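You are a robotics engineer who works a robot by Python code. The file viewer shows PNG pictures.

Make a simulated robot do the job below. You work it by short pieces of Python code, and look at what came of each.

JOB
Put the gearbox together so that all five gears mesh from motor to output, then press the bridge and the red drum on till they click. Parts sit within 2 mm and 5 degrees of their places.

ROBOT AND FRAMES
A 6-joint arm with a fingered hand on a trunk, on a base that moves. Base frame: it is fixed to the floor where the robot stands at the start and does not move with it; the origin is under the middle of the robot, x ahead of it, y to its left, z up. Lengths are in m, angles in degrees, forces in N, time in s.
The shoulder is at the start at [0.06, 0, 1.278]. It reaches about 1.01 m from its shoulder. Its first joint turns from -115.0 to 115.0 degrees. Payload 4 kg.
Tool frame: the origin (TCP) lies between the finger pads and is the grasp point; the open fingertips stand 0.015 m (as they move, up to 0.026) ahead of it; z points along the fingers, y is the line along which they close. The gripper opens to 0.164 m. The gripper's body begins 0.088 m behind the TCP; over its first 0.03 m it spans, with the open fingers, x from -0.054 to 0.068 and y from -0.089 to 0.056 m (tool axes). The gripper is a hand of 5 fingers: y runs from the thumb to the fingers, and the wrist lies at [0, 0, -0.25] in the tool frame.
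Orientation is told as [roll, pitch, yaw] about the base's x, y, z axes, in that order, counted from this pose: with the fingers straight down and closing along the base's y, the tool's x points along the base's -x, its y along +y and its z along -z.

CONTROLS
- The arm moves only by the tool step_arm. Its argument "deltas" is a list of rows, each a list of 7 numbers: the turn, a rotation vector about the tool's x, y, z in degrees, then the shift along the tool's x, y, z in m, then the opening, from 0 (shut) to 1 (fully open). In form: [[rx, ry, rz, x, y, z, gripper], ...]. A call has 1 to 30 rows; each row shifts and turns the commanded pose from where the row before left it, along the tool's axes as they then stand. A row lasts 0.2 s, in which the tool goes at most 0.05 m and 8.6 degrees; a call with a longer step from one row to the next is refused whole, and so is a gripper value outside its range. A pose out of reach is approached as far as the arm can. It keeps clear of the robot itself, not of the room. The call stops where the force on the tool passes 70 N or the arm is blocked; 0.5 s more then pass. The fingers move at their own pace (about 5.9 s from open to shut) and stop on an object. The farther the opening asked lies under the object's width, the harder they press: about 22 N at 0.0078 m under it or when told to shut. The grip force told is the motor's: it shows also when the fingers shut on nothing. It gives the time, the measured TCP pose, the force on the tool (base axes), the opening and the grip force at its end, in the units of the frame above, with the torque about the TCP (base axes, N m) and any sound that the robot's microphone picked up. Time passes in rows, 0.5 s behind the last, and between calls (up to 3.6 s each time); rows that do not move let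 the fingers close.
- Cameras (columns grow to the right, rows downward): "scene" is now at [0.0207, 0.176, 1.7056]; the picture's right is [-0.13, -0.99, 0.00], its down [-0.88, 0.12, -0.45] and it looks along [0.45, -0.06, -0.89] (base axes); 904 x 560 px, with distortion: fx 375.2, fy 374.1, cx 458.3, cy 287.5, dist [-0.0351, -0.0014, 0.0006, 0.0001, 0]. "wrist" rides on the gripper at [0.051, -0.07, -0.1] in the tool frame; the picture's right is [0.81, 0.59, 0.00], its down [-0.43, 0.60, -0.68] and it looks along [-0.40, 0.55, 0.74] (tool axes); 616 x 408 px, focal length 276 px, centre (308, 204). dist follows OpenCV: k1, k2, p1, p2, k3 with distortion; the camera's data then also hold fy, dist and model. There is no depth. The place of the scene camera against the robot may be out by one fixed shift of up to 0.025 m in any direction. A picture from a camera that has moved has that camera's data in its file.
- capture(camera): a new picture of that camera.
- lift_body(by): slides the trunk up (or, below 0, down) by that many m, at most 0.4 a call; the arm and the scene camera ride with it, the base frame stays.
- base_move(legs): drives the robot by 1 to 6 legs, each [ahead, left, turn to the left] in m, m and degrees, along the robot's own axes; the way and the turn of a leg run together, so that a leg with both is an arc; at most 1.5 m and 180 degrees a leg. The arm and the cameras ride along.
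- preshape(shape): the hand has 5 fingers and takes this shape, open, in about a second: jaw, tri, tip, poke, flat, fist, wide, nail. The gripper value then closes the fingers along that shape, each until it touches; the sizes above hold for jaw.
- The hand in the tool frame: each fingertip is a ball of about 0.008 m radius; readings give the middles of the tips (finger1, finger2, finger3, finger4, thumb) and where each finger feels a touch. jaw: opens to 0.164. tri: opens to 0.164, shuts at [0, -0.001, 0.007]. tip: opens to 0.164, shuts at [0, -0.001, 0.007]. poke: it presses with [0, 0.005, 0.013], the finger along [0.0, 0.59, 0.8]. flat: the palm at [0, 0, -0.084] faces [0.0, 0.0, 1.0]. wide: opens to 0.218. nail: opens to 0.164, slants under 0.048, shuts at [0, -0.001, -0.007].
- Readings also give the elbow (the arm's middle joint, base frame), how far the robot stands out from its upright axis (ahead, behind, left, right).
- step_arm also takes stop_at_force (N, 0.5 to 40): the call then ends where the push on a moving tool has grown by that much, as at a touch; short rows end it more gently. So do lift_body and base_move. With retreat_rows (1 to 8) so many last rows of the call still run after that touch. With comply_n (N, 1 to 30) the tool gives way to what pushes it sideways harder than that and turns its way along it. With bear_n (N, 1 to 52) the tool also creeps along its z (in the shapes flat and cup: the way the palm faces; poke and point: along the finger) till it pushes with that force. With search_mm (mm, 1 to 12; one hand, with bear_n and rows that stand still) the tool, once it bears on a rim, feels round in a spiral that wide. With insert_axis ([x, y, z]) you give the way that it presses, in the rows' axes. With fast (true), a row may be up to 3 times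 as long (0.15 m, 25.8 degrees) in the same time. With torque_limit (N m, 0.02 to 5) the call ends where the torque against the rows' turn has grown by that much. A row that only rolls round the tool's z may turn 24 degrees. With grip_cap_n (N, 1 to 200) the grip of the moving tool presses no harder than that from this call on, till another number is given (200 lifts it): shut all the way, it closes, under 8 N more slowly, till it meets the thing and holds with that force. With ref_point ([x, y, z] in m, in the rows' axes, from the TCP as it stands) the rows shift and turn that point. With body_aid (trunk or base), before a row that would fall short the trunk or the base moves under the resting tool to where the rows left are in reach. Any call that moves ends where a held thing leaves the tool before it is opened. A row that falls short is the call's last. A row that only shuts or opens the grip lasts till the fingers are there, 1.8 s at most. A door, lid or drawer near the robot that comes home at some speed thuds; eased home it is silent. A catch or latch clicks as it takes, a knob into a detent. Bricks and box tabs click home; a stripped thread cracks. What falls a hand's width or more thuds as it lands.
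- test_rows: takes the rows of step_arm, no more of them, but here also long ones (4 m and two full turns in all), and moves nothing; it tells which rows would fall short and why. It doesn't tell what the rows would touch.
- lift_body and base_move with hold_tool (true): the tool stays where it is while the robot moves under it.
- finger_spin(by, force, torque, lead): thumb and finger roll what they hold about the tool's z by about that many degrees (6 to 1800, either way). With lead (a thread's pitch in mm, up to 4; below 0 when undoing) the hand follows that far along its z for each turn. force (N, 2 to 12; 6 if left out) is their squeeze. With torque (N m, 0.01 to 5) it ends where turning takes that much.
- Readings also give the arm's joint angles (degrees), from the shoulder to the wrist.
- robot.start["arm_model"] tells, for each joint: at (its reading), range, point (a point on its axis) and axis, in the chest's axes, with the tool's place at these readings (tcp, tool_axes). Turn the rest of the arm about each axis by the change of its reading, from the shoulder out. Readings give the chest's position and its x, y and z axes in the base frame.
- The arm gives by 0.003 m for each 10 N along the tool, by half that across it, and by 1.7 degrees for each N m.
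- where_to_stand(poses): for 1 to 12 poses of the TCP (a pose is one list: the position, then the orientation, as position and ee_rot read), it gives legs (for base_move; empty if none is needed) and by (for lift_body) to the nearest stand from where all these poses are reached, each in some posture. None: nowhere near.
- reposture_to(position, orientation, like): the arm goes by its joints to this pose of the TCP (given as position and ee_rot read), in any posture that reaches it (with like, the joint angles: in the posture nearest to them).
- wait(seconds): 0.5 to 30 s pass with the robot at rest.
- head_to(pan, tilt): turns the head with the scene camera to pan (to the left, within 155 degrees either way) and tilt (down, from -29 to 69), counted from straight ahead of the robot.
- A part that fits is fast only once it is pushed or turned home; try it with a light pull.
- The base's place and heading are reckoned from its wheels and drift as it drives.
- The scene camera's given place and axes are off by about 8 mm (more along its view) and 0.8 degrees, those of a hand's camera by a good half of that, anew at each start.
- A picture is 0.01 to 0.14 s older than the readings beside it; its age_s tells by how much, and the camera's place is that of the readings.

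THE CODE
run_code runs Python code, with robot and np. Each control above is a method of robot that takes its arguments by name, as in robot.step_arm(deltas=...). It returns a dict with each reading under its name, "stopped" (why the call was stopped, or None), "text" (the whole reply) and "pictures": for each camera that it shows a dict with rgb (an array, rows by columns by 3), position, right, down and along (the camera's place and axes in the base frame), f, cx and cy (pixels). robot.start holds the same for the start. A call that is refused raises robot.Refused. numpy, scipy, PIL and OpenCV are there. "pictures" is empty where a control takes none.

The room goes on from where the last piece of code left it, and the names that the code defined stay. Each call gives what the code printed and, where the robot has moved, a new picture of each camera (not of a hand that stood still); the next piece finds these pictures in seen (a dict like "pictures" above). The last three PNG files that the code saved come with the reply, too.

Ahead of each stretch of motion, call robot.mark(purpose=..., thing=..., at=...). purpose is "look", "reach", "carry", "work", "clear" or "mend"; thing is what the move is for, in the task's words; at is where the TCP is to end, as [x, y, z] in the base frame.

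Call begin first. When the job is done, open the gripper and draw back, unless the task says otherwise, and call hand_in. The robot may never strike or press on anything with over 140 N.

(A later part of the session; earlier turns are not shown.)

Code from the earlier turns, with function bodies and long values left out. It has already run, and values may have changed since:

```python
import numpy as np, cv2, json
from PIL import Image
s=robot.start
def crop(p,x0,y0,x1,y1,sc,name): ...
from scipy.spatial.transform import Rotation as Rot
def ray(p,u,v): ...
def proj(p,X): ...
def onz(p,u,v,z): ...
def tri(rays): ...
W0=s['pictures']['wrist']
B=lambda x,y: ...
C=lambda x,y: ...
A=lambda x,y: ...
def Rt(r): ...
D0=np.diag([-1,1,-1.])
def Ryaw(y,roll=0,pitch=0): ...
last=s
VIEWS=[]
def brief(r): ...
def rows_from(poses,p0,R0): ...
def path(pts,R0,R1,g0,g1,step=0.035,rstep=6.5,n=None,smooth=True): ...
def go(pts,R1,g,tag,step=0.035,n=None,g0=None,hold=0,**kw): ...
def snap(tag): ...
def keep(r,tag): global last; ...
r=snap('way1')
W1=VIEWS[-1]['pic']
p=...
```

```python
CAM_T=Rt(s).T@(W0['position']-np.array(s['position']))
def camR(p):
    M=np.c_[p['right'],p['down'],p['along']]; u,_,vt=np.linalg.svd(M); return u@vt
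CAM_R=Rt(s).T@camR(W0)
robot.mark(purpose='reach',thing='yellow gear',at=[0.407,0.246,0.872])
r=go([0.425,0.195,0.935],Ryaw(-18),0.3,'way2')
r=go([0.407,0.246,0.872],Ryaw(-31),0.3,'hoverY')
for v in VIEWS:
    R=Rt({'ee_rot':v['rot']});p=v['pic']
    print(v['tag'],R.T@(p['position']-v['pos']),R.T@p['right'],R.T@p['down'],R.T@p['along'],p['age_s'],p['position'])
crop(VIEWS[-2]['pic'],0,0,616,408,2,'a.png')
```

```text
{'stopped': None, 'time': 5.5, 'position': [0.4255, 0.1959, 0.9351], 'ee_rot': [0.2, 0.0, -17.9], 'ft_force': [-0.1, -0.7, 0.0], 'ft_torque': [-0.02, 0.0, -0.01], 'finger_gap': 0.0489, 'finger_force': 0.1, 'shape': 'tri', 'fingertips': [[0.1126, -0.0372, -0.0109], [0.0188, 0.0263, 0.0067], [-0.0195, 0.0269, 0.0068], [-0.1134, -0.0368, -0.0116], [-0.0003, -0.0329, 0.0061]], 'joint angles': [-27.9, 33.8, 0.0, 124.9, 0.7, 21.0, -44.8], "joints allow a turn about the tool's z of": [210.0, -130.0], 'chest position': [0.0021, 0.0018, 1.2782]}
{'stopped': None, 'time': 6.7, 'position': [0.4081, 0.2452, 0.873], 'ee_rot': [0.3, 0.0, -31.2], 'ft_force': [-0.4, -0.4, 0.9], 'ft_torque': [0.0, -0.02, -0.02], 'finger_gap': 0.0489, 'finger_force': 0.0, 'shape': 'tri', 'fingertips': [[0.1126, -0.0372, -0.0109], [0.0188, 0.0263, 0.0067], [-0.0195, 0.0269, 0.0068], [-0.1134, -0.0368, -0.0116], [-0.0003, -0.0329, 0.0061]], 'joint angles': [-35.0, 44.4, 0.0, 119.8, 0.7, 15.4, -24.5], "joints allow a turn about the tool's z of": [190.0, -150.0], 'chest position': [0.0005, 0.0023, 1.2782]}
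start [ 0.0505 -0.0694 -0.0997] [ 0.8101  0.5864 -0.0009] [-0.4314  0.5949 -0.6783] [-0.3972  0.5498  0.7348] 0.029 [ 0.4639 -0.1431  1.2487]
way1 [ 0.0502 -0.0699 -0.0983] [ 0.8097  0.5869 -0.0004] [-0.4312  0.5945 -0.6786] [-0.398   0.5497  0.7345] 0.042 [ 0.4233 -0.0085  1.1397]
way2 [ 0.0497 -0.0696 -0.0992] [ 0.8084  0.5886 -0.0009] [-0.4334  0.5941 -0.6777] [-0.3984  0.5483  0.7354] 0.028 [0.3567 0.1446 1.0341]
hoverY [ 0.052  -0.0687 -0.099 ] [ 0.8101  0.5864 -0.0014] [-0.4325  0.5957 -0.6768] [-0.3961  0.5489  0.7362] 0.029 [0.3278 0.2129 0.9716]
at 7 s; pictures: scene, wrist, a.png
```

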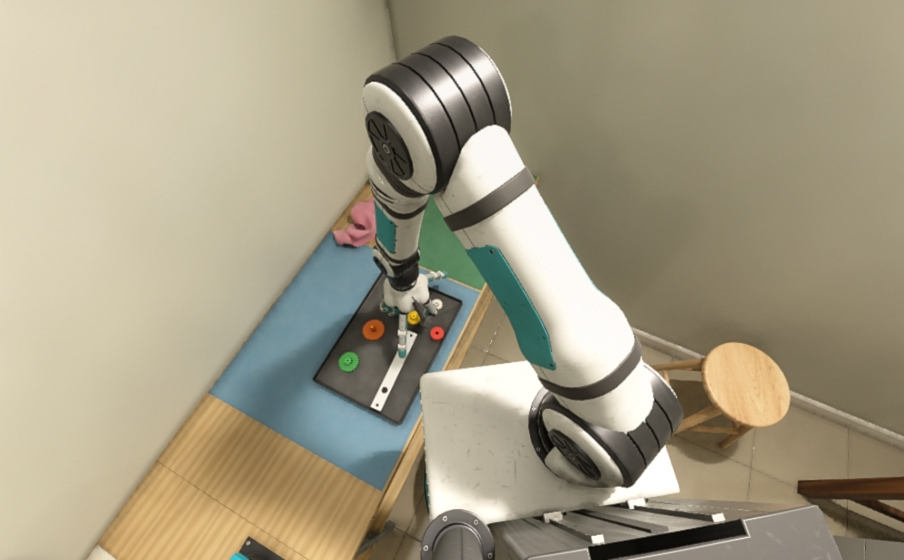

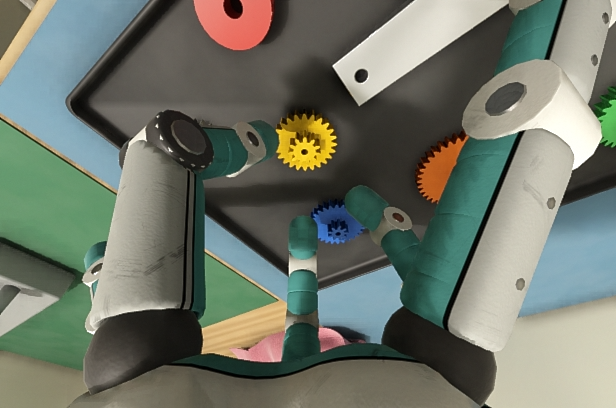

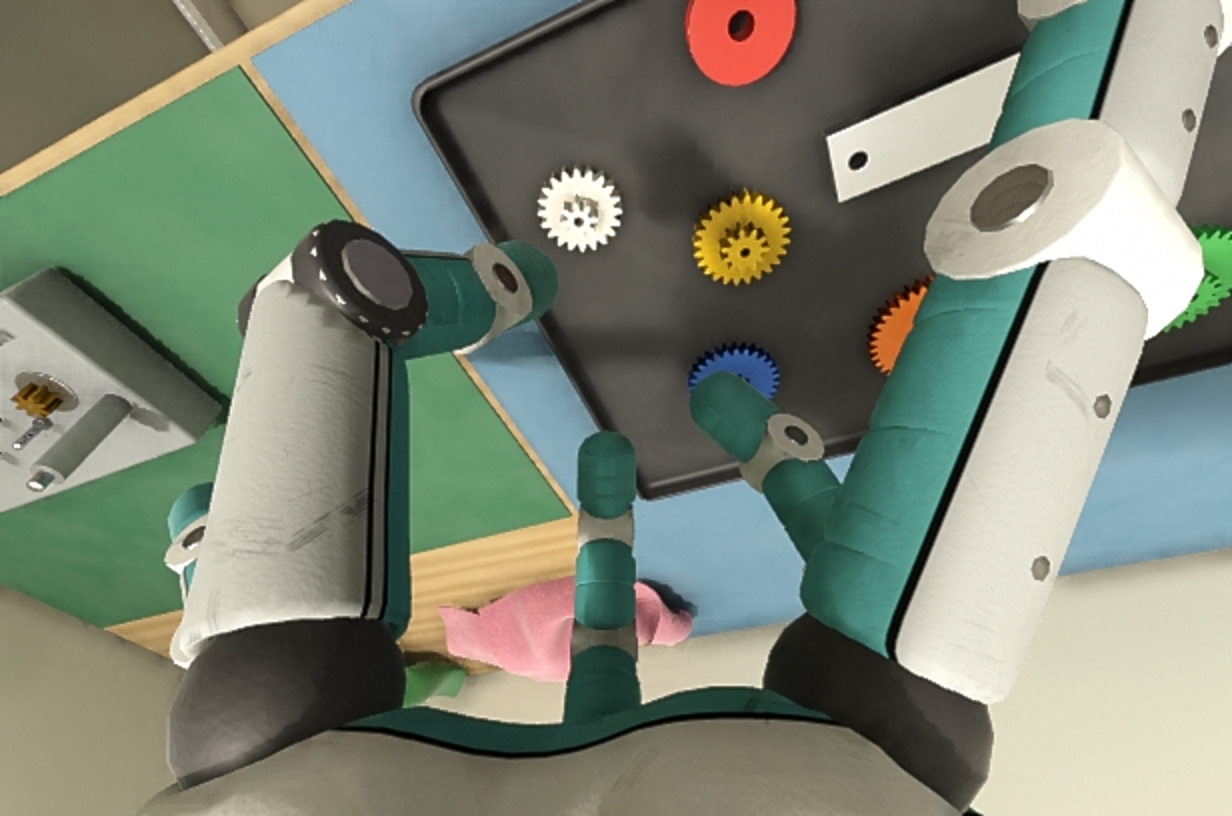

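```python
def avg(n=8):
    ps=[robot.capture(camera='wrist')['pictures']['wrist'] for _ in range(n)]
    print([p['position'] for p in ps[:3]])
    q=dict(ps[-1]); q['rgb']=np.mean([p['rgb'] for p in ps],axis=0).round().astype(np.uint8); return q
def grid(p,x0,y0,x1,y1,sc,name,pts=None,st=10,lines=None):
    im=cv2.resize(p['rgb'][y0:y1,x0:x1],None,fx=sc,fy=sc,interpolation=cv2.INTER_CUBIC)
    f=lambda u,v:(int(round(((u-x0+0.5)*sc-0.5)*16)),int(round(((v-y0+0.5)*sc-0.5)*16)))
    if st:
        for u in range((x0//st+1)*st,x1,st):
            X=int((u-x0+.5)*sc); cv2.line(im,(X,0),(X,10),(255,0,255),1); cv2.putText(im,str(u),(X-12,22),0,0.4,(255,0,255),1)
        for v in range((y0//st+1)*st,y1,st):
            Y=int((v-y0+.5)*sc); cv2.line(im,(0,Y),(10,Y),(255,0,255),1); cv2.putText(im,str(v),(12,Y+4),0,0.4,(255,0,255),1)
    if pts is not None:
        for u,v in pts: cv2.circle(im,f(u,v),40,(255,0,0),-1,cv2.LINE_AA,4)
    if lines is not None:
        for L in lines: cv2.polylines(im,[np.array([f(u,v) for u,v in L],np.int32)],False,(255,0,255),1,cv2.LINE_AA,4)
    if name: Image.fromarray(im).save(name)
    return im
W3=avg(); print(VIEWS[-1]['pic']['position']); VIEWS[-1]['pic']=W3; W2=VIEWS[-2]['pic']
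grid(W3,262,98,352,180,12,'a.png')
grid(W2,0,130,120,270,8,'b.png')
```

```text
[array([0.3278, 0.2129, 0.9716]), array([0.3278, 0.2129, 0.9716]), array([0.3278, 0.2129, 0.9716])]
[0.3278 0.2129 0.9716]
at 7 s; pictures: a.png, b.png
```

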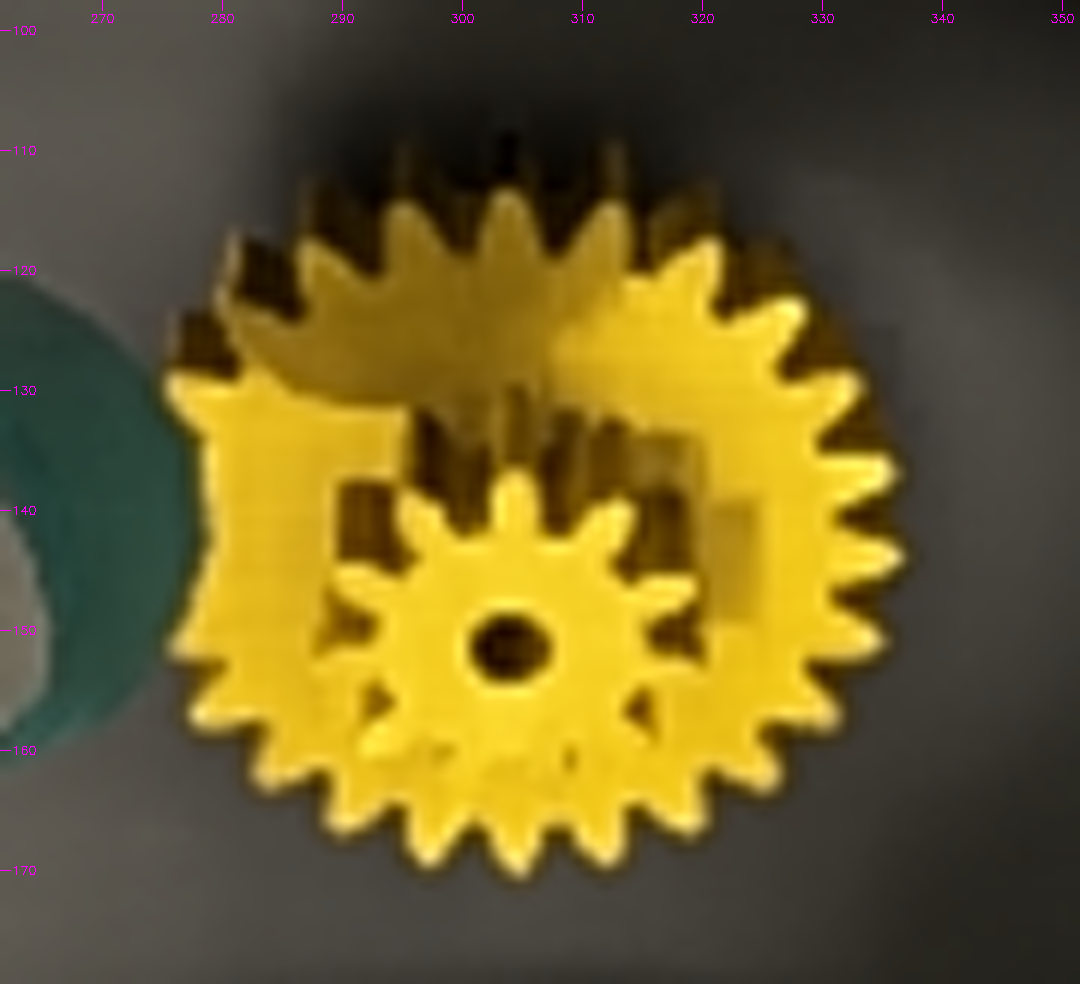

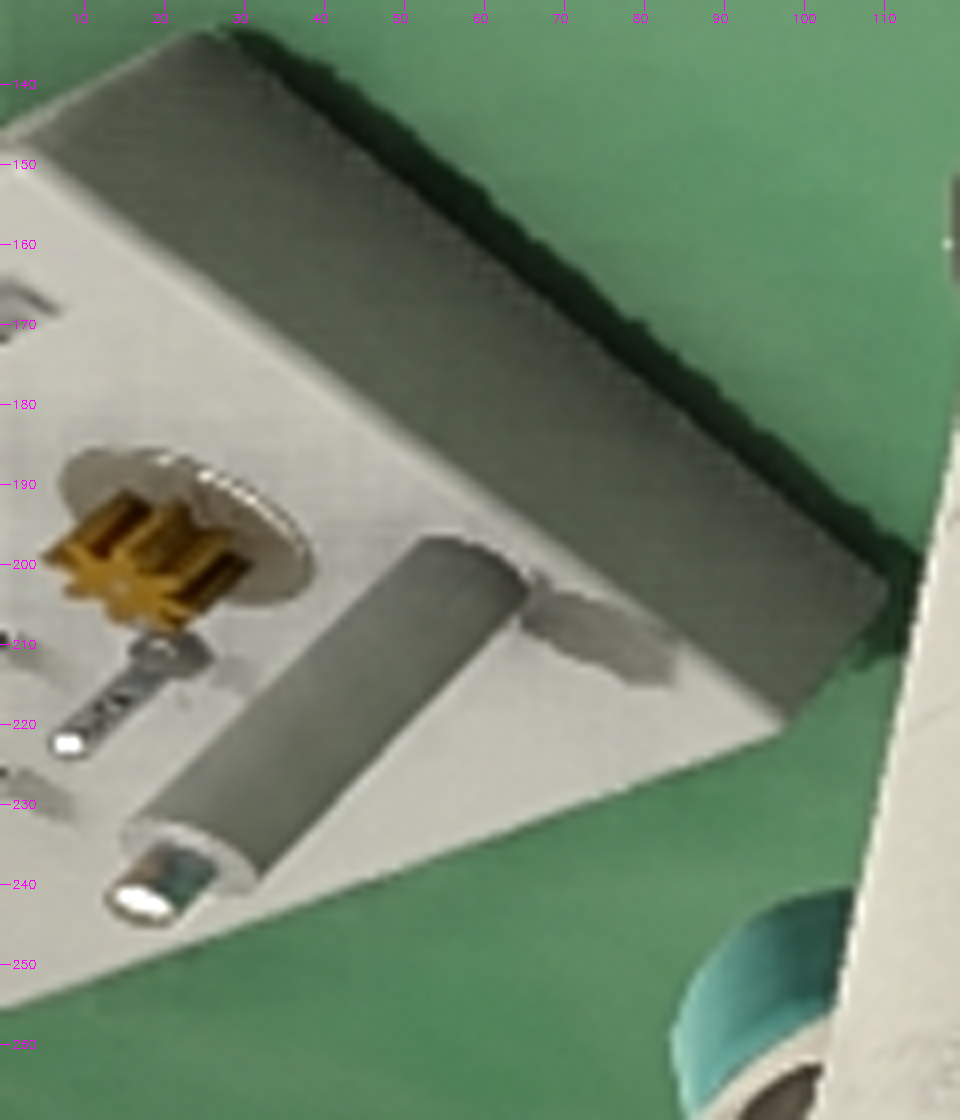

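```python
from scipy.optimize import least_squares
from scipy import ndimage as ndi
def hole(p,u,v,r,ch=None):
    sc=6; x0,y0=max(0,int(u-r)),max(0,int(v-r)); im=p['rgb'][y0:int(v+r)+2,x0:int(u+r)+2].astype(np.float32)
    g=im.max(2) if ch is None else im[...,ch]
    g=cv2.resize(g,None,fx=sc,fy=sc,interpolation=cv2.INTER_CUBIC)
    cu,cv_=int((u-x0+.5)*sc),int((v-y0+.5)*sc)
    lo=g[cv_-sc:cv_+sc,cu-sc:cu+sc].min(); hi=np.percentile(g,75)
    lab,n=ndi.label(g<(lo+hi)/2); l=lab[cv_,cu]
    if l==0: print('miss',u,v); return (u,v)
    yy,xx=np.nonzero(lab==l)
    out=((xx.mean()+.5)/sc-.5+x0,(yy.mean()+.5)/sc-.5+y0); print((u,v),np.round(out,2),'size',(np.ptp(xx)+1)/sc,(np.ptp(yy)+1)/sc); return out
OBS={
'Y':{1:hole(W1,433.3,157.3,2.5),2:hole(W2,372,125.7,4),3:hole(W3,304,151.5,6)},
'Wh':{1:hole(W1,394,135,2.5),2:hole(W2,289,110.5,4)},
'Bl':{1:hole(W1,407,200,2),3:hole(W3,338.5,230.5,4)},
'Rd':{1:hole(W1,462.8,101,6),2:hole(W2,370,12.5,12)},
'b1':{2:hole(W2,428.5,80,8),3:hole(W3,361.5,75.5,11)},
'postM':{0:(296.8,175.7),2:(17.4,241.8)},
's1':{0:(270.8,163.3),2:(7.8,222.4)},
'motor':{0:(282.9,153.2),2:(14.4,202.6)},
'postO':{0:(185.8,182.0),1:(34.5,180.5)},
's5':{0:(208.2,180.3),1:(66.5,178.5)},
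's4':{0:(224,167.9),1:(86.3,159.3)},
'cMB':{0:(305.4,173.5),2:(97.3,220.5)},
'cOF':{0:(177.6,136),1:(23.2,115)},
}
for k,o in OBS.items(): print(k,*tri([ray(VIEWS[i]['pic'],*uv) for i,uv in o.items()]))
grid(W3,230,105,420,270,6,'a.png',pts=proj(W3,(np.array(VIEWS[3]['tips'])-CAM_T)@CAM_R@camR(W3).T+W3['position']))
```

```text
(433.3, 157.3) [433.4  157.65] size 2.5 2.0
(372, 125.7) [372.16 125.87] size 4.5 4.166666666666667
(304, 151.5) [303.92 151.53] size 6.333333333333333 5.5
(394, 135) [393.98 135.42] size 2.8333333333333335 2.1666666666666665
(289, 110.5) [288.79 110.52] size 4.5 4.166666666666667
(407, 200) [407.21 200.32] size 2.5 2.0
miss 338.5 230.5
(462.8, 101) [462.85 100.86] size 7.166666666666667 6.833333333333333
(370, 12.5) [370.04  12.27] size 12.666666666666666 15.333333333333334
(428.5, 80) [428.55  79.88] size 9.5 9.166666666666666
(361.5, 75.5) [360.7   75.34] size 13.333333333333334 13.833333333333334
Y [0.4079 0.2448 0.8364] [np.float64(0.0008051598845145605), np.float64(0.0009526477357808432), np.float64(0.001183690392111957)]
Wh [0.4357 0.1854 0.838 ] [np.float64(4.858608421979662e-05), np.float64(4.858608421987797e-05)]
Bl [0.4637 0.297  0.8333] [np.float64(0.0018431876041596024), np.float64(0.0018431876041595456)]
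Rd [0.357  0.1908 0.8381] [np.float64(0.000369239856024144), np.float64(0.00036923985602409855)]
b1 [0.3611 0.2567 0.8259] [np.float64(0.0007260955975179857), np.float64(0.0007260955975178603)]
postM [0.6322 0.0598 0.8934] [np.float64(0.001562052532023476), np.float64(0.00156205253202352)]
s1 [0.6672 0.0326 0.8606] [np.float64(0.00168599589257947), np.float64(0.0016859958925793486)]
motor [0.6421 0.0331 0.8542] [np.float64(0.0006108652464451626), np.float64(0.0006108652464453966)]
postO [ 0.7887 -0.0345  0.8907] [np.float64(0.0009604001216268371), np.float64(0.0009604001216268238)]
s5 [ 0.7576 -0.0146  0.8893] [np.float64(0.0007141771138971797), np.float64(0.0007141771138973452)]
s4 [ 0.7237 -0.0139  0.8808] [np.float64(0.0013769386821146853), np.float64(0.001376938682114864)]
cMB [0.6403 0.0935 0.8443] [np.float64(0.0012520910474297855), np.float64(0.001252091047429793)]
cOF [ 0.7675 -0.0869  0.8395] [np.float64(0.0006205441814720945), np.float64(0.0006205441814721482)]
at 7 s; pictures: a.png
```

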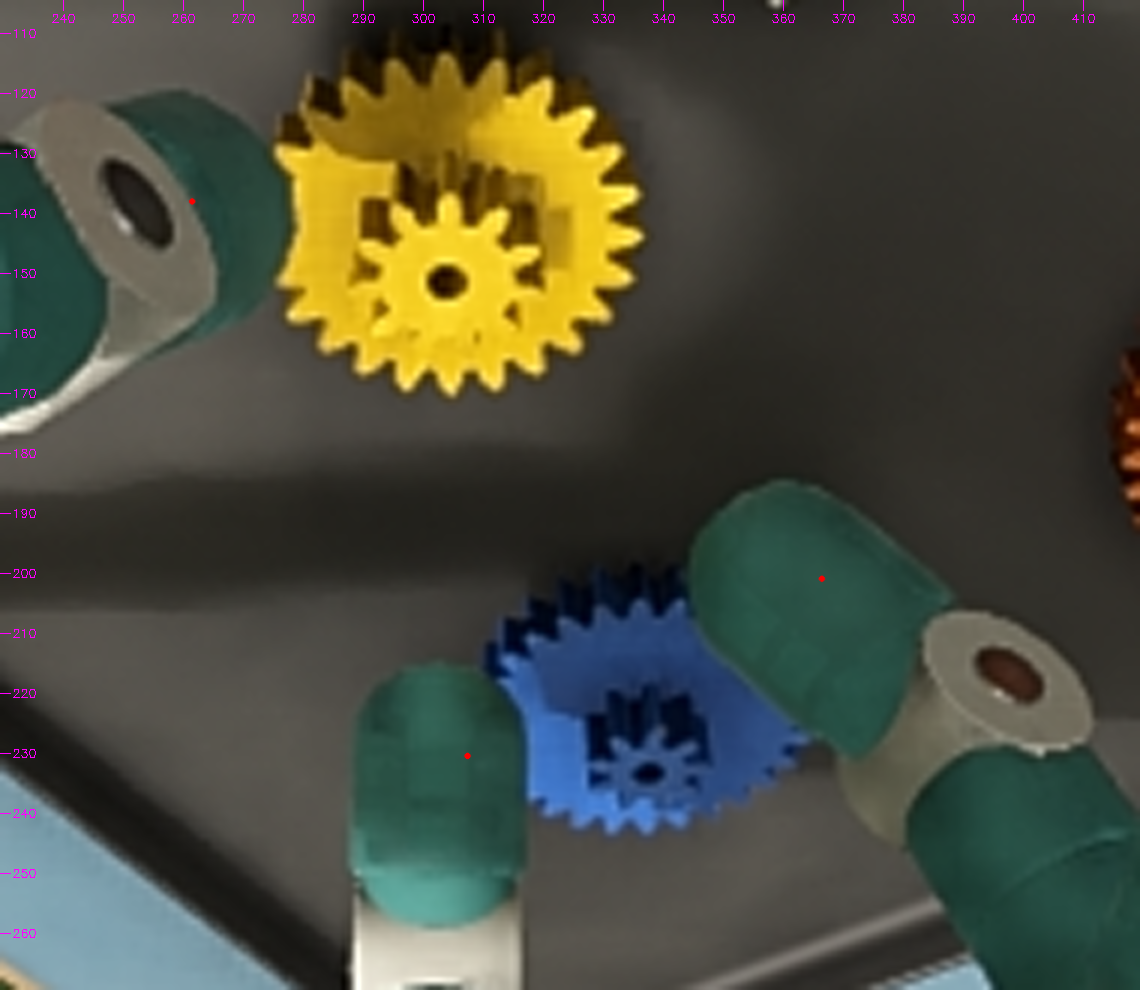

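```python
OBS['Bl'][3]=hole(W3,337.5,233.2,3.5)
TIPOBS=[(VIEWS[3]['tips'][2],(302.7,229.5)),(VIEWS[3]['tips'][1],(361,201)),(VIEWS[3]['tips'][4],(258.5,139.5)),(VIEWS[0]['tips'][2],(303.5,280.5))]
CAL=np.zeros(7); DV={}
def cal(p,c=None,dv=None):
    c=CAL if c is None else c
    M=camR(p); q=dict(p); pos=p['position']+M@c[3:6]; M=M@Rot.from_rotvec(c[:3]).as_matrix()
    if dv is not None: pos=pos+dv[3:]; M=Rot.from_rotvec(dv[:3]).as_matrix()@M
    q.update(position=pos,right=M[:,0],down=M[:,1],along=M[:,2],f=p['f']*(1+c[6]),cx=p['cx']-0.5,cy=p['cy']-0.5); return q
SIG={}
def BA(sp=0.0003,sr=0.05,verbose=True,same=(('Y','Wh'),('Y','Bl'),('postM','postO'))):
    global CAL,DV,PT
    ks=[k for k in OBS if len(OBS[k])>1]; vs=sorted({i for k in ks for i in OBS[k]})
    X0=[tri([ray(cal(VIEWS[i]['pic']),*uv) for i,uv in OBS[k].items()])[0] for k in ks]
    x0=np.r_[CAL,np.zeros(6*len(vs)),np.ravel(X0)]
    def res(x,pr=False):
        c=x[:7];dv=x[7:7+6*len(vs)].reshape(-1,6);X=dict(zip(ks,x[7+6*len(vs):].reshape(-1,3)))
        cams={i:cal(VIEWS[i]['pic'],c,d) for i,d in zip(vs,dv)};out=[]
        for k in ks:
            e=[proj(cams[i],X[k])[0]-uv for i,uv in OBS[k].items()]
            out+=list(np.ravel(e)/SIG.get(k,0.5))
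            if pr: print(k,X[k],dict(zip(OBS[k],np.round(e,1).tolist())))
        M=CAM_R@Rot.from_rotvec(c[:3]).as_matrix();T=CAM_T+CAM_R@c[3:6]
        for t,uv in TIPOBS:
            y=(t-T)@M; e=276.3*(1+c[6])*y[:2]/y[2]+[307.5,203.5]-uv; out+=list(e/1.2)
            if pr: print('tip',e)
        for a,b in same:
            if a in X and b in X: out.append((X[a][2]-X[b][2])/0.0002)
        out+=list(c[:3]/np.radians(0.4))+list(c[3:6]/0.003)+[c[6]/0.005]
        out+=list((dv/np.r_[[np.radians(sr)]*3,[sp]*3]).ravel())
        return np.array(out)
    o=least_squares(res,x0,x_scale=0.001,loss='soft_l1',f_scale=2.); x=o.x
    CAL=x[:7].copy();DV=dict(zip(vs,x[7:7+6*len(vs)].reshape(-1,6)));PT=dict(zip(ks,x[7+6*len(vs):].reshape(-1,3)))
    sd=np.sqrt(np.diag(np.linalg.inv(o.jac.T@o.jac)))
    if verbose:
        res(x,True)
        for i in vs: print(i,np.degrees(DV[i][:3]).round(2),(DV[i][3:]*1e3).round(2))
    print('cost',o.cost,'rot',np.degrees(CAL[:3]),np.degrees(sd[:3]),'t',CAL[3:6]*1e3,sd[3:6]*1e3,'f',CAL[6],sd[6])
for k in('Y','Wh','Bl','Rd','b1'): SIG[k]=0.15
SIG['cMB']=SIG['cOF']=1.0
BA()
```

```text
(337.5, 233.2) [337.69 233.44] size 5.0 3.3333333333333335
Y [0.4058 0.2458 0.8361] {1: [0.0, 0.0], 2: [0.0, -0.0], 3: [-0.0, 0.0]}
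Wh [0.4341 0.1862 0.8362] {1: [-0.1, -0.0], 2: [0.0, 0.0]}
Bl [0.4622 0.2968 0.8361] {1: [0.0, 0.0], 3: [-0.0, -0.0]}
Rd [0.3537 0.192  0.8348] {1: [-0.0, 0.0], 2: [0.0, -0.0]}
b1 [0.3579 0.257  0.828 ] {2: [0.0, 0.0], 3: [-0.0, -0.0]}
postM [0.6306 0.0588 0.896 ] {0: [0.0, -0.3], 2: [0.0, 0.2]}
s1 [0.6659 0.0311 0.8634] {0: [0.0, -0.5], 2: [0.0, 0.3]}
motor [0.6411 0.0318 0.8571] {0: [-0.0, 0.4], 2: [-0.0, -0.2]}
postO [ 0.7865 -0.0361  0.896 ] {0: [-0.1, -0.1], 1: [0.0, 0.0]}
s5 [ 0.7554 -0.0162  0.8945] {0: [-0.0, 0.2], 1: [0.0, -0.1]}
s4 [ 0.7215 -0.0158  0.8855] {0: [0.0, -0.4], 1: [-0.0, 0.3]}
cMB [0.6392 0.0926 0.8462] {0: [0.0, -0.1], 2: [0.0, 0.0]}
cOF [ 0.7658 -0.0889  0.8451] {0: [-0.0, 0.2], 1: [0.0, -0.1]}
tip [ 0.9383 -0.0973]
tip [-0.1122 -0.0915]
tip [-0.1572 -0.2557]
tip [-0.367   0.8322]
0 [-0.03  0.02 -0.  ] [-0.07 -0.1  -0.09]
1 [ 0.02 -0.04 -0.02] [0.27 0.06 0.06]
2 [0.   0.03 0.03] [-0.48  0.12 -0.05]
3 [-0.01 -0.02 -0.01] [ 0.21 -0.09  0.08]
cost 8.368616042157859 rot [ 0.1893 -0.331  -0.4041] [0.1848 0.1939 0.2438] t [ 2.7855  0.4832 -3.8247] [0.6207 0.6032 1.4075] f -0.0005083894287404759 0.004457974171012797
at 7 s; pictures: none, as the robot has not moved
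```

```python
from scipy.optimize import minimize
MOD=0.0015
def outline(N,ph,n=3):
    rp=MOD*N/2; prof=[(rp-1.25*MOD,0.00135),(rp,0.00100),(rp+MOD,0.00035)]
    if N<=12: prof[0]=(rp-1.25*MOD,0.0010)
    pts=[]
    for k in range(N):
        a=np.radians(ph)+2*np.pi*k/N; e=np.array([np.cos(a),np.sin(a)]); t=np.array([-e[1],e[0]])
        pts+=[e*r-t*w for r,w in prof]+[e*r+t*w for r,w in prof[::-1]]
    pts=np.array(pts); nx=np.roll(pts,-1,0); d=nx-pts; L=np.linalg.norm(d,axis=1); nr=np.c_[d[:,1],-d[:,0]]/L[:,None]
    S=np.vstack([pts+d*(j+.5)/n for j in range(n)]); return pts,S,np.tile(nr,(n,1)),np.tile(L,n)/n
def z3(xy,c): return np.c_[xy,np.zeros(len(xy))]+c
def circ(c,r,n=40):
    a=np.linspace(0,2*np.pi,n+1); return z3(np.c_[np.cos(a),np.sin(a)]*r,c)
def samp(g,uv): return ndi.map_coordinates(g,[uv[:,1],uv[:,0]],order=1,mode='nearest')
def chan(p,w): return (p['rgb'].astype(float)@np.array(w,float))
def gscore(p,g,N,c,ph,d=0.0004,mask=None):
    _,S,nr,L=outline(N,ph)
    e=samp(g,proj(p,z3(S-nr*d,c)))-samp(g,proj(p,z3(S+nr*d,c)))
    if mask is not None: e=e*samp(mask,proj(p,z3(S,c)))
    return (np.sign(e)*np.abs(e)**0.8*L).sum()/L.sum()
def fitgear(p,w,N,c0,freez=False,freexy=True,mask=None):
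    g=chan(p,w); best=None; c0=np.array(c0,float)
    dz=(c0-p['position']); dz=dz/dz[2]
    mk=lambda x: c0+np.r_[x[0],x[1],0]*1e-3*freexy+dz*x[3]*1e-3*freez
    for ph in np.arange(4)*90/N:
        x0=np.array([0,0,ph,0.]);o=minimize(lambda x:-gscore(p,g,N,mk(x),x[2],mask=mask),x0,method='Nelder-Mead',options=dict(initial_simplex=np.vstack([x0,x0+np.diag([.6,.6,45/N,2])]),xatol=.01,fatol=.005))
        if best is None or o.fun<best.fun: best=o
    return mk(best.x),best.x[2]%(360/N),-best.fun
def gl(p,N,c,ph):
    q=outline(N,ph)[0]; return proj(p,z3(np.vstack([q,q[:1]]),c))
p=cal(W3,dv=DV[3])
fw=fitgear(p,(.5,.5,0),24,PT['Y']-[0,0,0.008],freez=True); fp=fitgear(p,(.5,.5,0),12,PT['Y'],freez=False)
print(fw,fp)
def zon(p,uv,xy):
    o,d=ray(p,*uv); t=((np.array(xy[:2])-o[:2])@d[:2])/(d[:2]@d[:2]); return o+d*t
print('wheel top on axis',zon(p,proj(p,fw[0])[0],PT['Y']))
cw=zon(p,proj(p,fw[0])[0],PT['Y'])
grid(p,262,98,352,180,12,'a.png',lines=[gl(p,24,cw,fw[1]),gl(p,12,fp[0],fp[1]),gl(p,24,cw-[0,0,0.006],fw[1])[55:110],proj(p,circ(PT['Y'],0.0018))])
```

```text
(array([0.4048, 0.2455, 0.8293]), np.float64(8.175419230377225), np.float64(32.85042842719167)) (array([0.4064, 0.2465, 0.8361]), np.float64(22.97613134328938), np.float64(17.281144833800234))
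wheel top on axis [0.4057 0.2459 0.8277]
at 7 s; pictures: a.png
```

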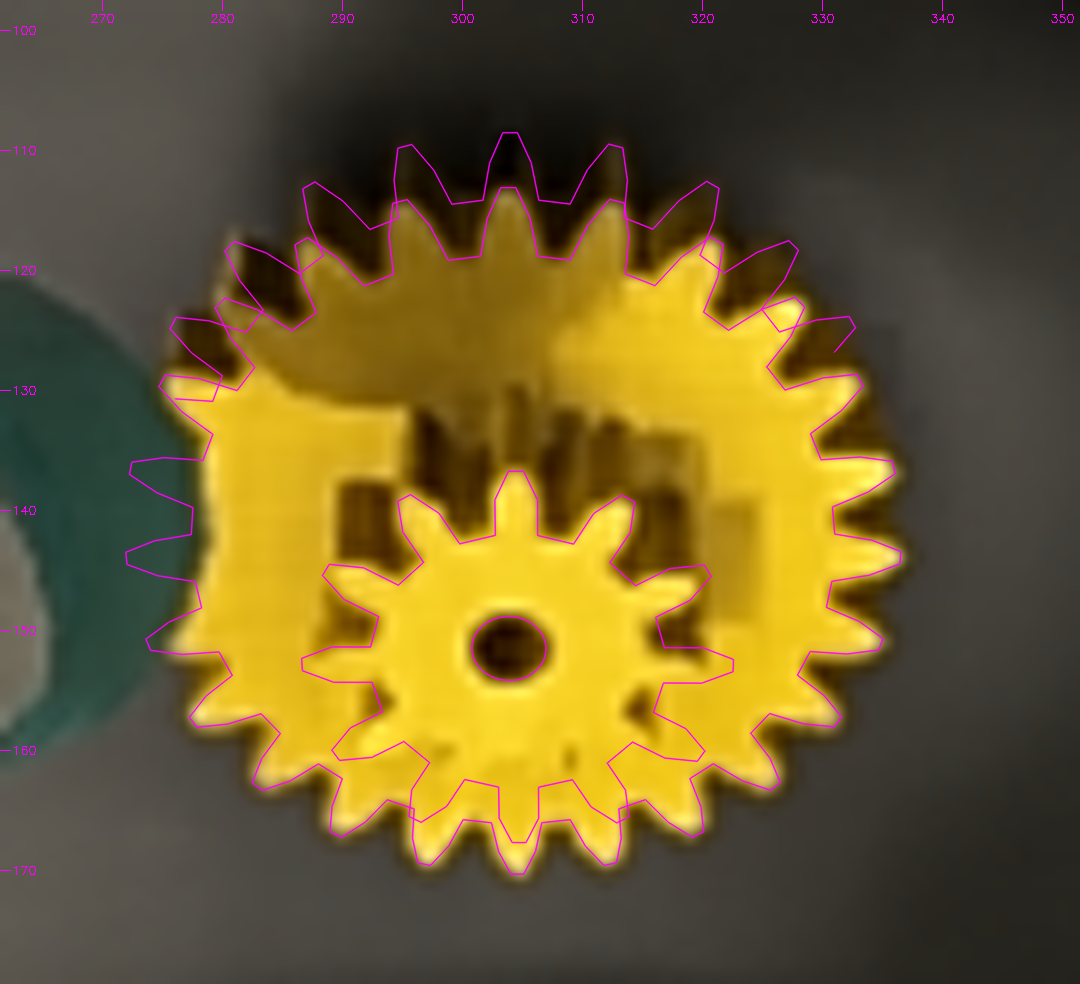

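```python
CAM_T=np.array([0.0506,-0.0697,-0.0997])
_r=np.array([np.cos(np.radians(36)),np.sin(np.radians(36)),0]);_a=np.array([-0.678*_r[1],0.678*_r[0],0.7351]);_a/=np.linalg.norm(_a)
CAM_R=np.c_[_r,np.cross(_a,_r),_a]
def tcp(i=-1):
    p=VIEWS[i]['pic'];R=camR(p)@CAM_R.T; return p['position']-R@CAM_T,R
def eul(R): return Rot.from_matrix(R@D0).as_euler('xyz',degrees=True)
for i in range(4): print(tcp(i)[0],eul(tcp(i)[1]),VIEWS[i]['pos'],VIEWS[i]['rot'])
BA(verbose=False)
def go(pts,R1,g,tag,step=0.035,n=None,g0=None,hold=0,**kw):
    p0,R0=tcp()
    pts=np.atleast_2d(pts)
    ps=path(np.vstack([p0,pts]),R0,R0 if R1 is None else R1,g0,g,step=step,n=n); ps+= [ps[-1]]*hold
    r=robot.step_arm(deltas=rows_from(ps,p0,R0),**kw); keep(r,tag); brief(r); print('view',len(VIEWS)-1,'tcp',tcp()[0],eul(tcp()[1])); return r
c=onz(cal(W3),*OBS['Y'][3],0.836);print(c)
robot.mark(purpose='reach',thing='yellow gear',at=[c[0],c[1],0.8425])
r=go([c[0],c[1],0.8485],Ryaw(-31),0.165,'lowY',n=5)
W4=avg(4);VIEWS[-1]['pic']=W4
grid(W4,250,130,370,240,9,'a.png')
```

```text
[ 0.5142 -0.0734  1.1488] [-0.0529  0.1299  0.0997] [ 0.5142 -0.0739  1.1488] [-0.1  0.1  0. ]
[0.4737 0.061  1.0397] [-0.1446  0.09    0.066 ] [0.4733 0.0611 1.0411] [-0.2  0.1  0. ]
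[0.4263 0.1957 0.9346] [  0.2141   0.0581 -17.9602] [0.4255 0.1959 0.9351] [  0.2   0.  -17.9]
[0.4072 0.247  0.8721] [  0.2739   0.1195 -31.0994] [0.4081 0.2452 0.873 ] [  0.3   0.  -31.2]
cost 8.504101584785534 rot [ 0.1621 -0.3507 -0.4208] [0.1845 0.1946 0.2441] t [ 3.1878  0.7098 -3.7354] [0.6245 0.6029 1.4058] f -4.642071933721961e-05 0.004454042757981264
[0.4057 0.2464 0.836 ]
{'stopped': None, 'time': 8.1, 'position': [0.405, 0.2451, 0.8489], 'ee_rot': [-0.1, -0.1, -31.1], 'ft_force': [-0.1, 0.5, -0.3], 'ft_torque': [0.0, 0.03, -0.01], 'finger_gap': 0.0271, 'finger_force': 0.1, 'shape': 'tri', 'fingertips': [[0.1093, -0.0348, -0.0062], [0.011, 0.0162, 0.006], [-0.0101, 0.0162, 0.0058], [-0.109, -0.0347, -0.0067], [0.0004, -0.0198, 0.0059]], 'joint angles': [-35.3, 48.2, 0.0, 118.2, -0.5, 13.7, -23.1], "joints allow a turn about the tool's z of": [190.0, -150.0], 'chest position': [0.0006, 0.0022, 1.2782]}
view 4 tcp [0.4055 0.2451 0.8484] [ -0.2326   0.0353 -31.1498]
[array([0.3264, 0.2119, 0.9484]), array([0.3264, 0.2119, 0.9484]), array([0.3264, 0.2119, 0.9484])]
at 8 s; pictures: scene, wrist, a.png
```

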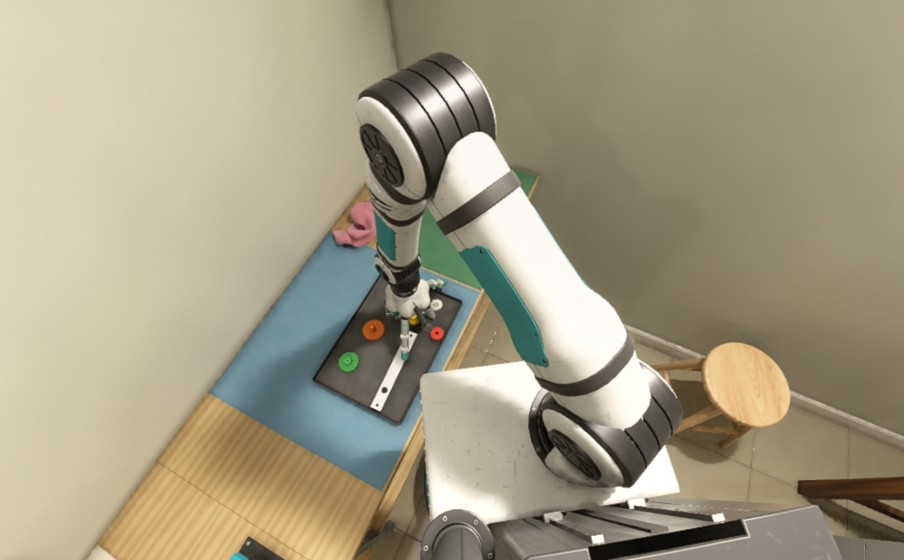

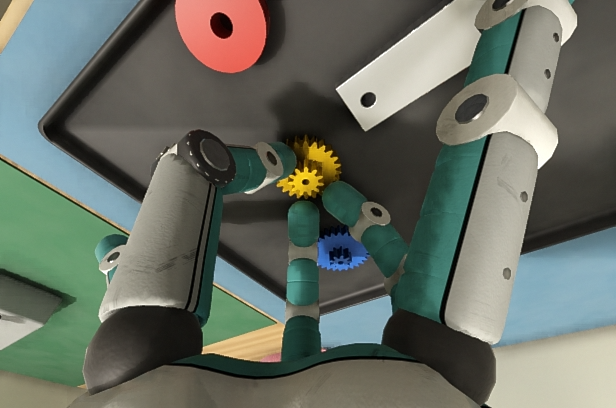

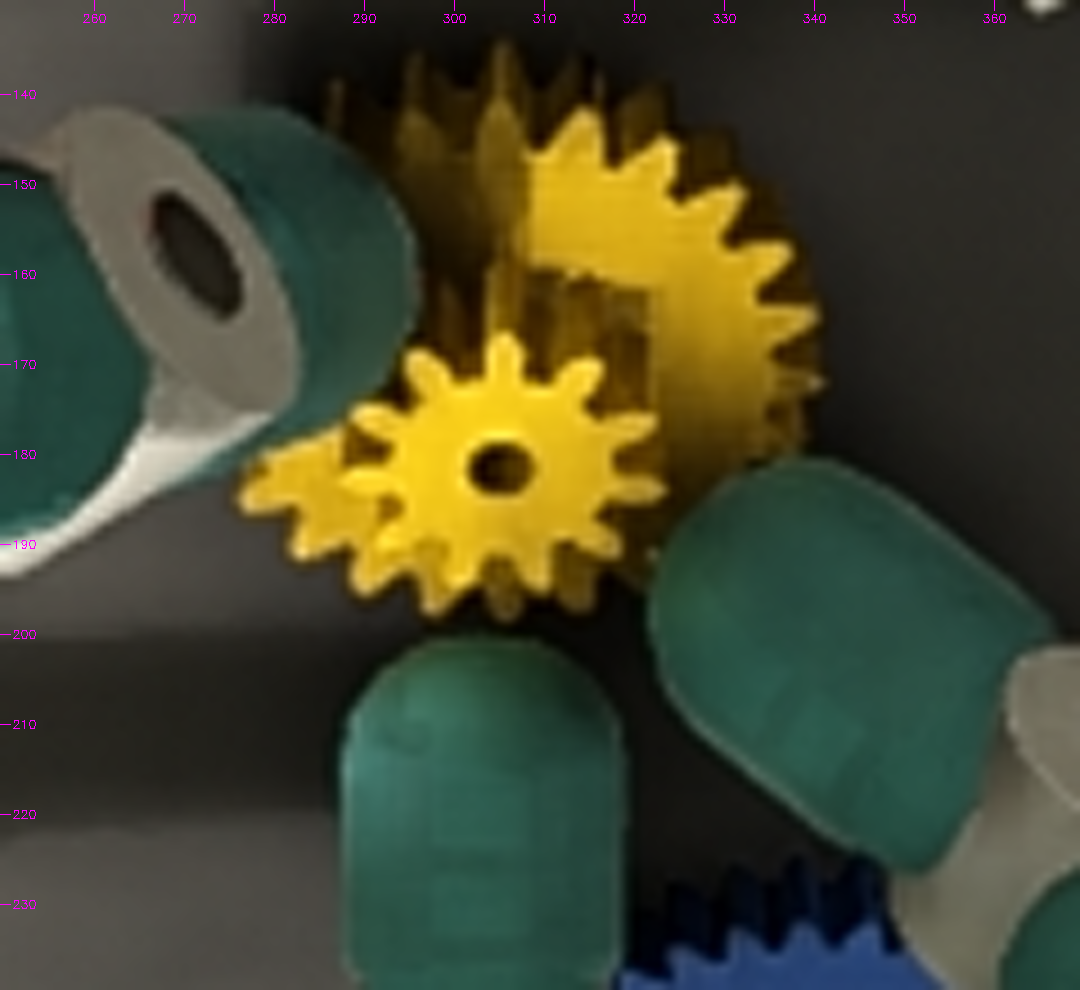

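```python
OBS['Y'][4]=hole(W4,305,181.5,7); OBS['b1'][4]=hole(W4,368,99.5,13); OBS['Rd'][4]=hole(W4,222,25,20,ch=0)
print(proj(cal(W4),PT['Bl']))
TIPOBS+=[(VIEWS[4]['tips'][2],(303.2,215.5)),(VIEWS[4]['tips'][1],(338.3,197.2)),(VIEWS[4]['tips'][4],(277.5,160))]
BA()
print(onz(cal(W4),*OBS['Y'][4],PT['Y'][2]),tcp()[0])
grid(W4,160,0,400,140,5,'a.png')
```

```text
(305, 181.5) [305.12 181.64] size 7.0 5.666666666666667
(368, 99.5) [367.66  99.24] size 15.333333333333334 15.333333333333334
(222, 25) [221.08  25.03] size 22.333333333333332 26.0
[[341.5013 262.3657]]
Y [0.4055 0.2463 0.8367] {1: [-0.0, 0.1], 2: [0.1, 0.1], 3: [0.3, 0.2], 4: [-0.6, -0.6]}
Wh [0.4337 0.1867 0.8367] {1: [-0.0, -0.0], 2: [0.0, 0.0]}
Bl [0.4617 0.297  0.8366] {1: [0.0, -0.1], 3: [-0.0, 0.1]}
Rd [0.3536 0.1925 0.8353] {1: [-0.0, 0.0], 2: [0.0, -0.1], 4: [0.0, 0.0]}
b1 [0.3578 0.2568 0.8292] {2: [-0.1, -0.1], 3: [-0.3, -0.2], 4: [0.4, 0.2]}
postM [0.6301 0.0598 0.8959] {0: [0.0, -0.4], 2: [0.0, 0.2]}
s1 [0.6654 0.0323 0.8633] {0: [0.0, -0.5], 2: [0.0, 0.3]}
motor [0.6406 0.033  0.857 ] {0: [-0.0, 0.5], 2: [-0.0, -0.2]}
postO [ 0.7857 -0.0348  0.8959] {0: [0.0, -0.1], 1: [-0.0, 0.0]}
s5 [ 0.755  -0.015   0.8941] {0: [-0.0, 0.1], 1: [0.0, -0.1]}
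s4 [ 0.7211 -0.0146  0.8851] {0: [0.0, -0.4], 1: [-0.0, 0.3]}
cMB [0.6386 0.0936 0.8463] {0: [0.0, -0.1], 2: [0.0, 0.0]}
cOF [ 0.7655 -0.0875  0.8446] {0: [-0.0, 0.2], 1: [0.0, -0.1]}
tip [0.5373 0.4176]
tip [-0.428   0.3744]
tip [-0.9776  0.2125]
tip [-0.6161  1.3203]
tip [ 2.1752 -1.5199]
tip [-0.1937 -0.2004]
tip [ 0.3773 -0.3871]
0 [-0.02  0.02 -0.  ] [-0.08 -0.09 -0.1 ]
1 [ 0.02 -0.05 -0.02] [0.29 0.14 0.06]
2 [-0.    0.03  0.03] [-0.59  0.01  0.12]
3 [-0.02 -0.04  0.03] [ 0.25 -0.33  0.15]
4 [ 0.02  0.03 -0.04] [ 0.01  0.25 -0.24]
cost 33.467173752483966 rot [ 0.1343 -0.2634 -0.4018] [0.1767 0.1721 0.2275] t [ 3.2131  0.3604 -3.2293] [0.5169 0.5313 1.3114] f -0.00014392109918953094 0.004348878390091382
[0.406  0.2466 0.8367] [0.4055 0.2451 0.8484]
at 8 s; pictures: a.png
```

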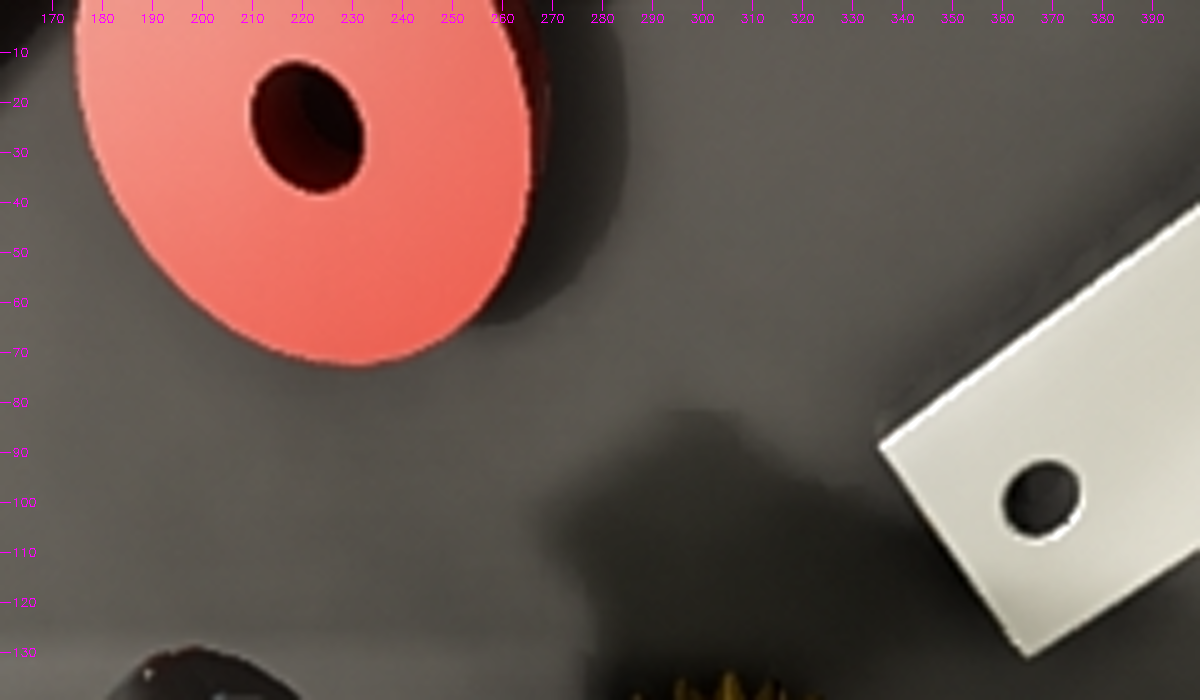

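```python
def rel(steps,g,tag,yaws=None,**kw):
    p0,R0=tcp(); ps=[];p=p0.copy();R=R0
    for i,d in enumerate(steps):
        p=p+np.array(d,float)
        if yaws is not None: R=Rot.from_euler('z',yaws[i],degrees=True).as_matrix()@R
        ps.append((p,R,g[i] if np.ndim(g) else g))
    r=robot.step_arm(deltas=rows_from(ps,p0,R0),**kw); keep(r,tag); brief(r); print('view',len(VIEWS)-1,'tcp',tcp()[0],eul(tcp()[1])); return r
r=rel([[0.0002,0.0006,-0.0012]]*2+[[0,0,-0.0005]]*13,0.165,'touchY',stop_at_force=2.5)
print(r['text'])
W5=VIEWS[-1]['pic']
grid(W5,250,130,370,240,9,'a.png')
```

```text
{'stopped': "stopped in row 4: the force on the tool changed by as much as was asked; the commanded pose now lies on the row's line, as far along as the tool got", 'time': 9.3, 'position': [0.4064, 0.2446, 0.8467], 'ee_rot': [-0.2, -0.1, -31.1], 'ft_force': [-0.6, 0.0, 1.4], 'ft_torque': [-0.03, 0.06, 0.01], 'finger_gap': 0.0269, 'finger_force': 0.1, 'shape': 'tri', 'fingertips': [[0.1093, -0.0348, -0.0062], [0.0129, 0.017, 0.006], [-0.0129, 0.017, 0.0056], [-0.1079, -0.0338, -0.0068], [0.0001, -0.0206, 0.0073]], 'touch': [None, None, None, None, [-0.0002, -0.0212, 0.0143]], 'joint angles': [-35.3, 48.6, 0.0, 117.9, -0.5, 13.7, -23.0], "joints allow a turn about the tool's z of": [190.0, -150.0], 'chest position': [0.0004, 0.002, 1.2782], 'stopped in row 4': "the force on the tool changed by as much as was asked; the commanded pose now lies on the row's line, as far along as the tool got"}
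view 5 tcp [0.4045 0.2451 0.8476] [ -0.2793  -0.047  -31.1188]
time: 9.3
position: [0.4064, 0.2446, 0.8467]
ee_rot: [-0.2, -0.1, -31.1]
ft_force: [-0.6, 0.0, 1.4]
ft_torque: [-0.03, 0.06, 0.01]
finger_gap: 0.0269
finger_force: 0.1
shape: tri
fingertips: [[0.1093, -0.0348, -0.0062], [0.0129, 0.017, 0.006], [-0.0129, 0.017, 0.0056], [-0.1079, -0.0338, -0.0068], [0.0001, -0.0206, 0.0073]]
touch: [-, -, -, -, [-0.0002, -0.0212, 0.0143]]
joint angles: [-35.3, 48.6, 0.0, 117.9, -0.5, 13.7, -23.0]
elbow: [0.2982, 0.1672, 1.4809]
joints allow a turn about the tool's z of: [190.0, -150.0]
trunk travel left (down, up): [-0.806, 0.184]
robot x, y, heading: [0.0, 0.0015, 0.1]
stands out: [0.494, 0.308, 0.311, 0.308]
chest position: [0.0004, 0.002, 1.2782]
chest axes: [[1.0, 0.0, -0.0011], [0.0, 1.0, -0.0019], [0.0011, 0.0019, 1.0]]
head pan, tilt: [-7.6, 62.9]
stopped in row 4: the force on the tool changed by as much as was asked; the commanded pose now lies on the row's line, as far along as the tool got
at 9 s; pictures: scene, wrist, a.png
```

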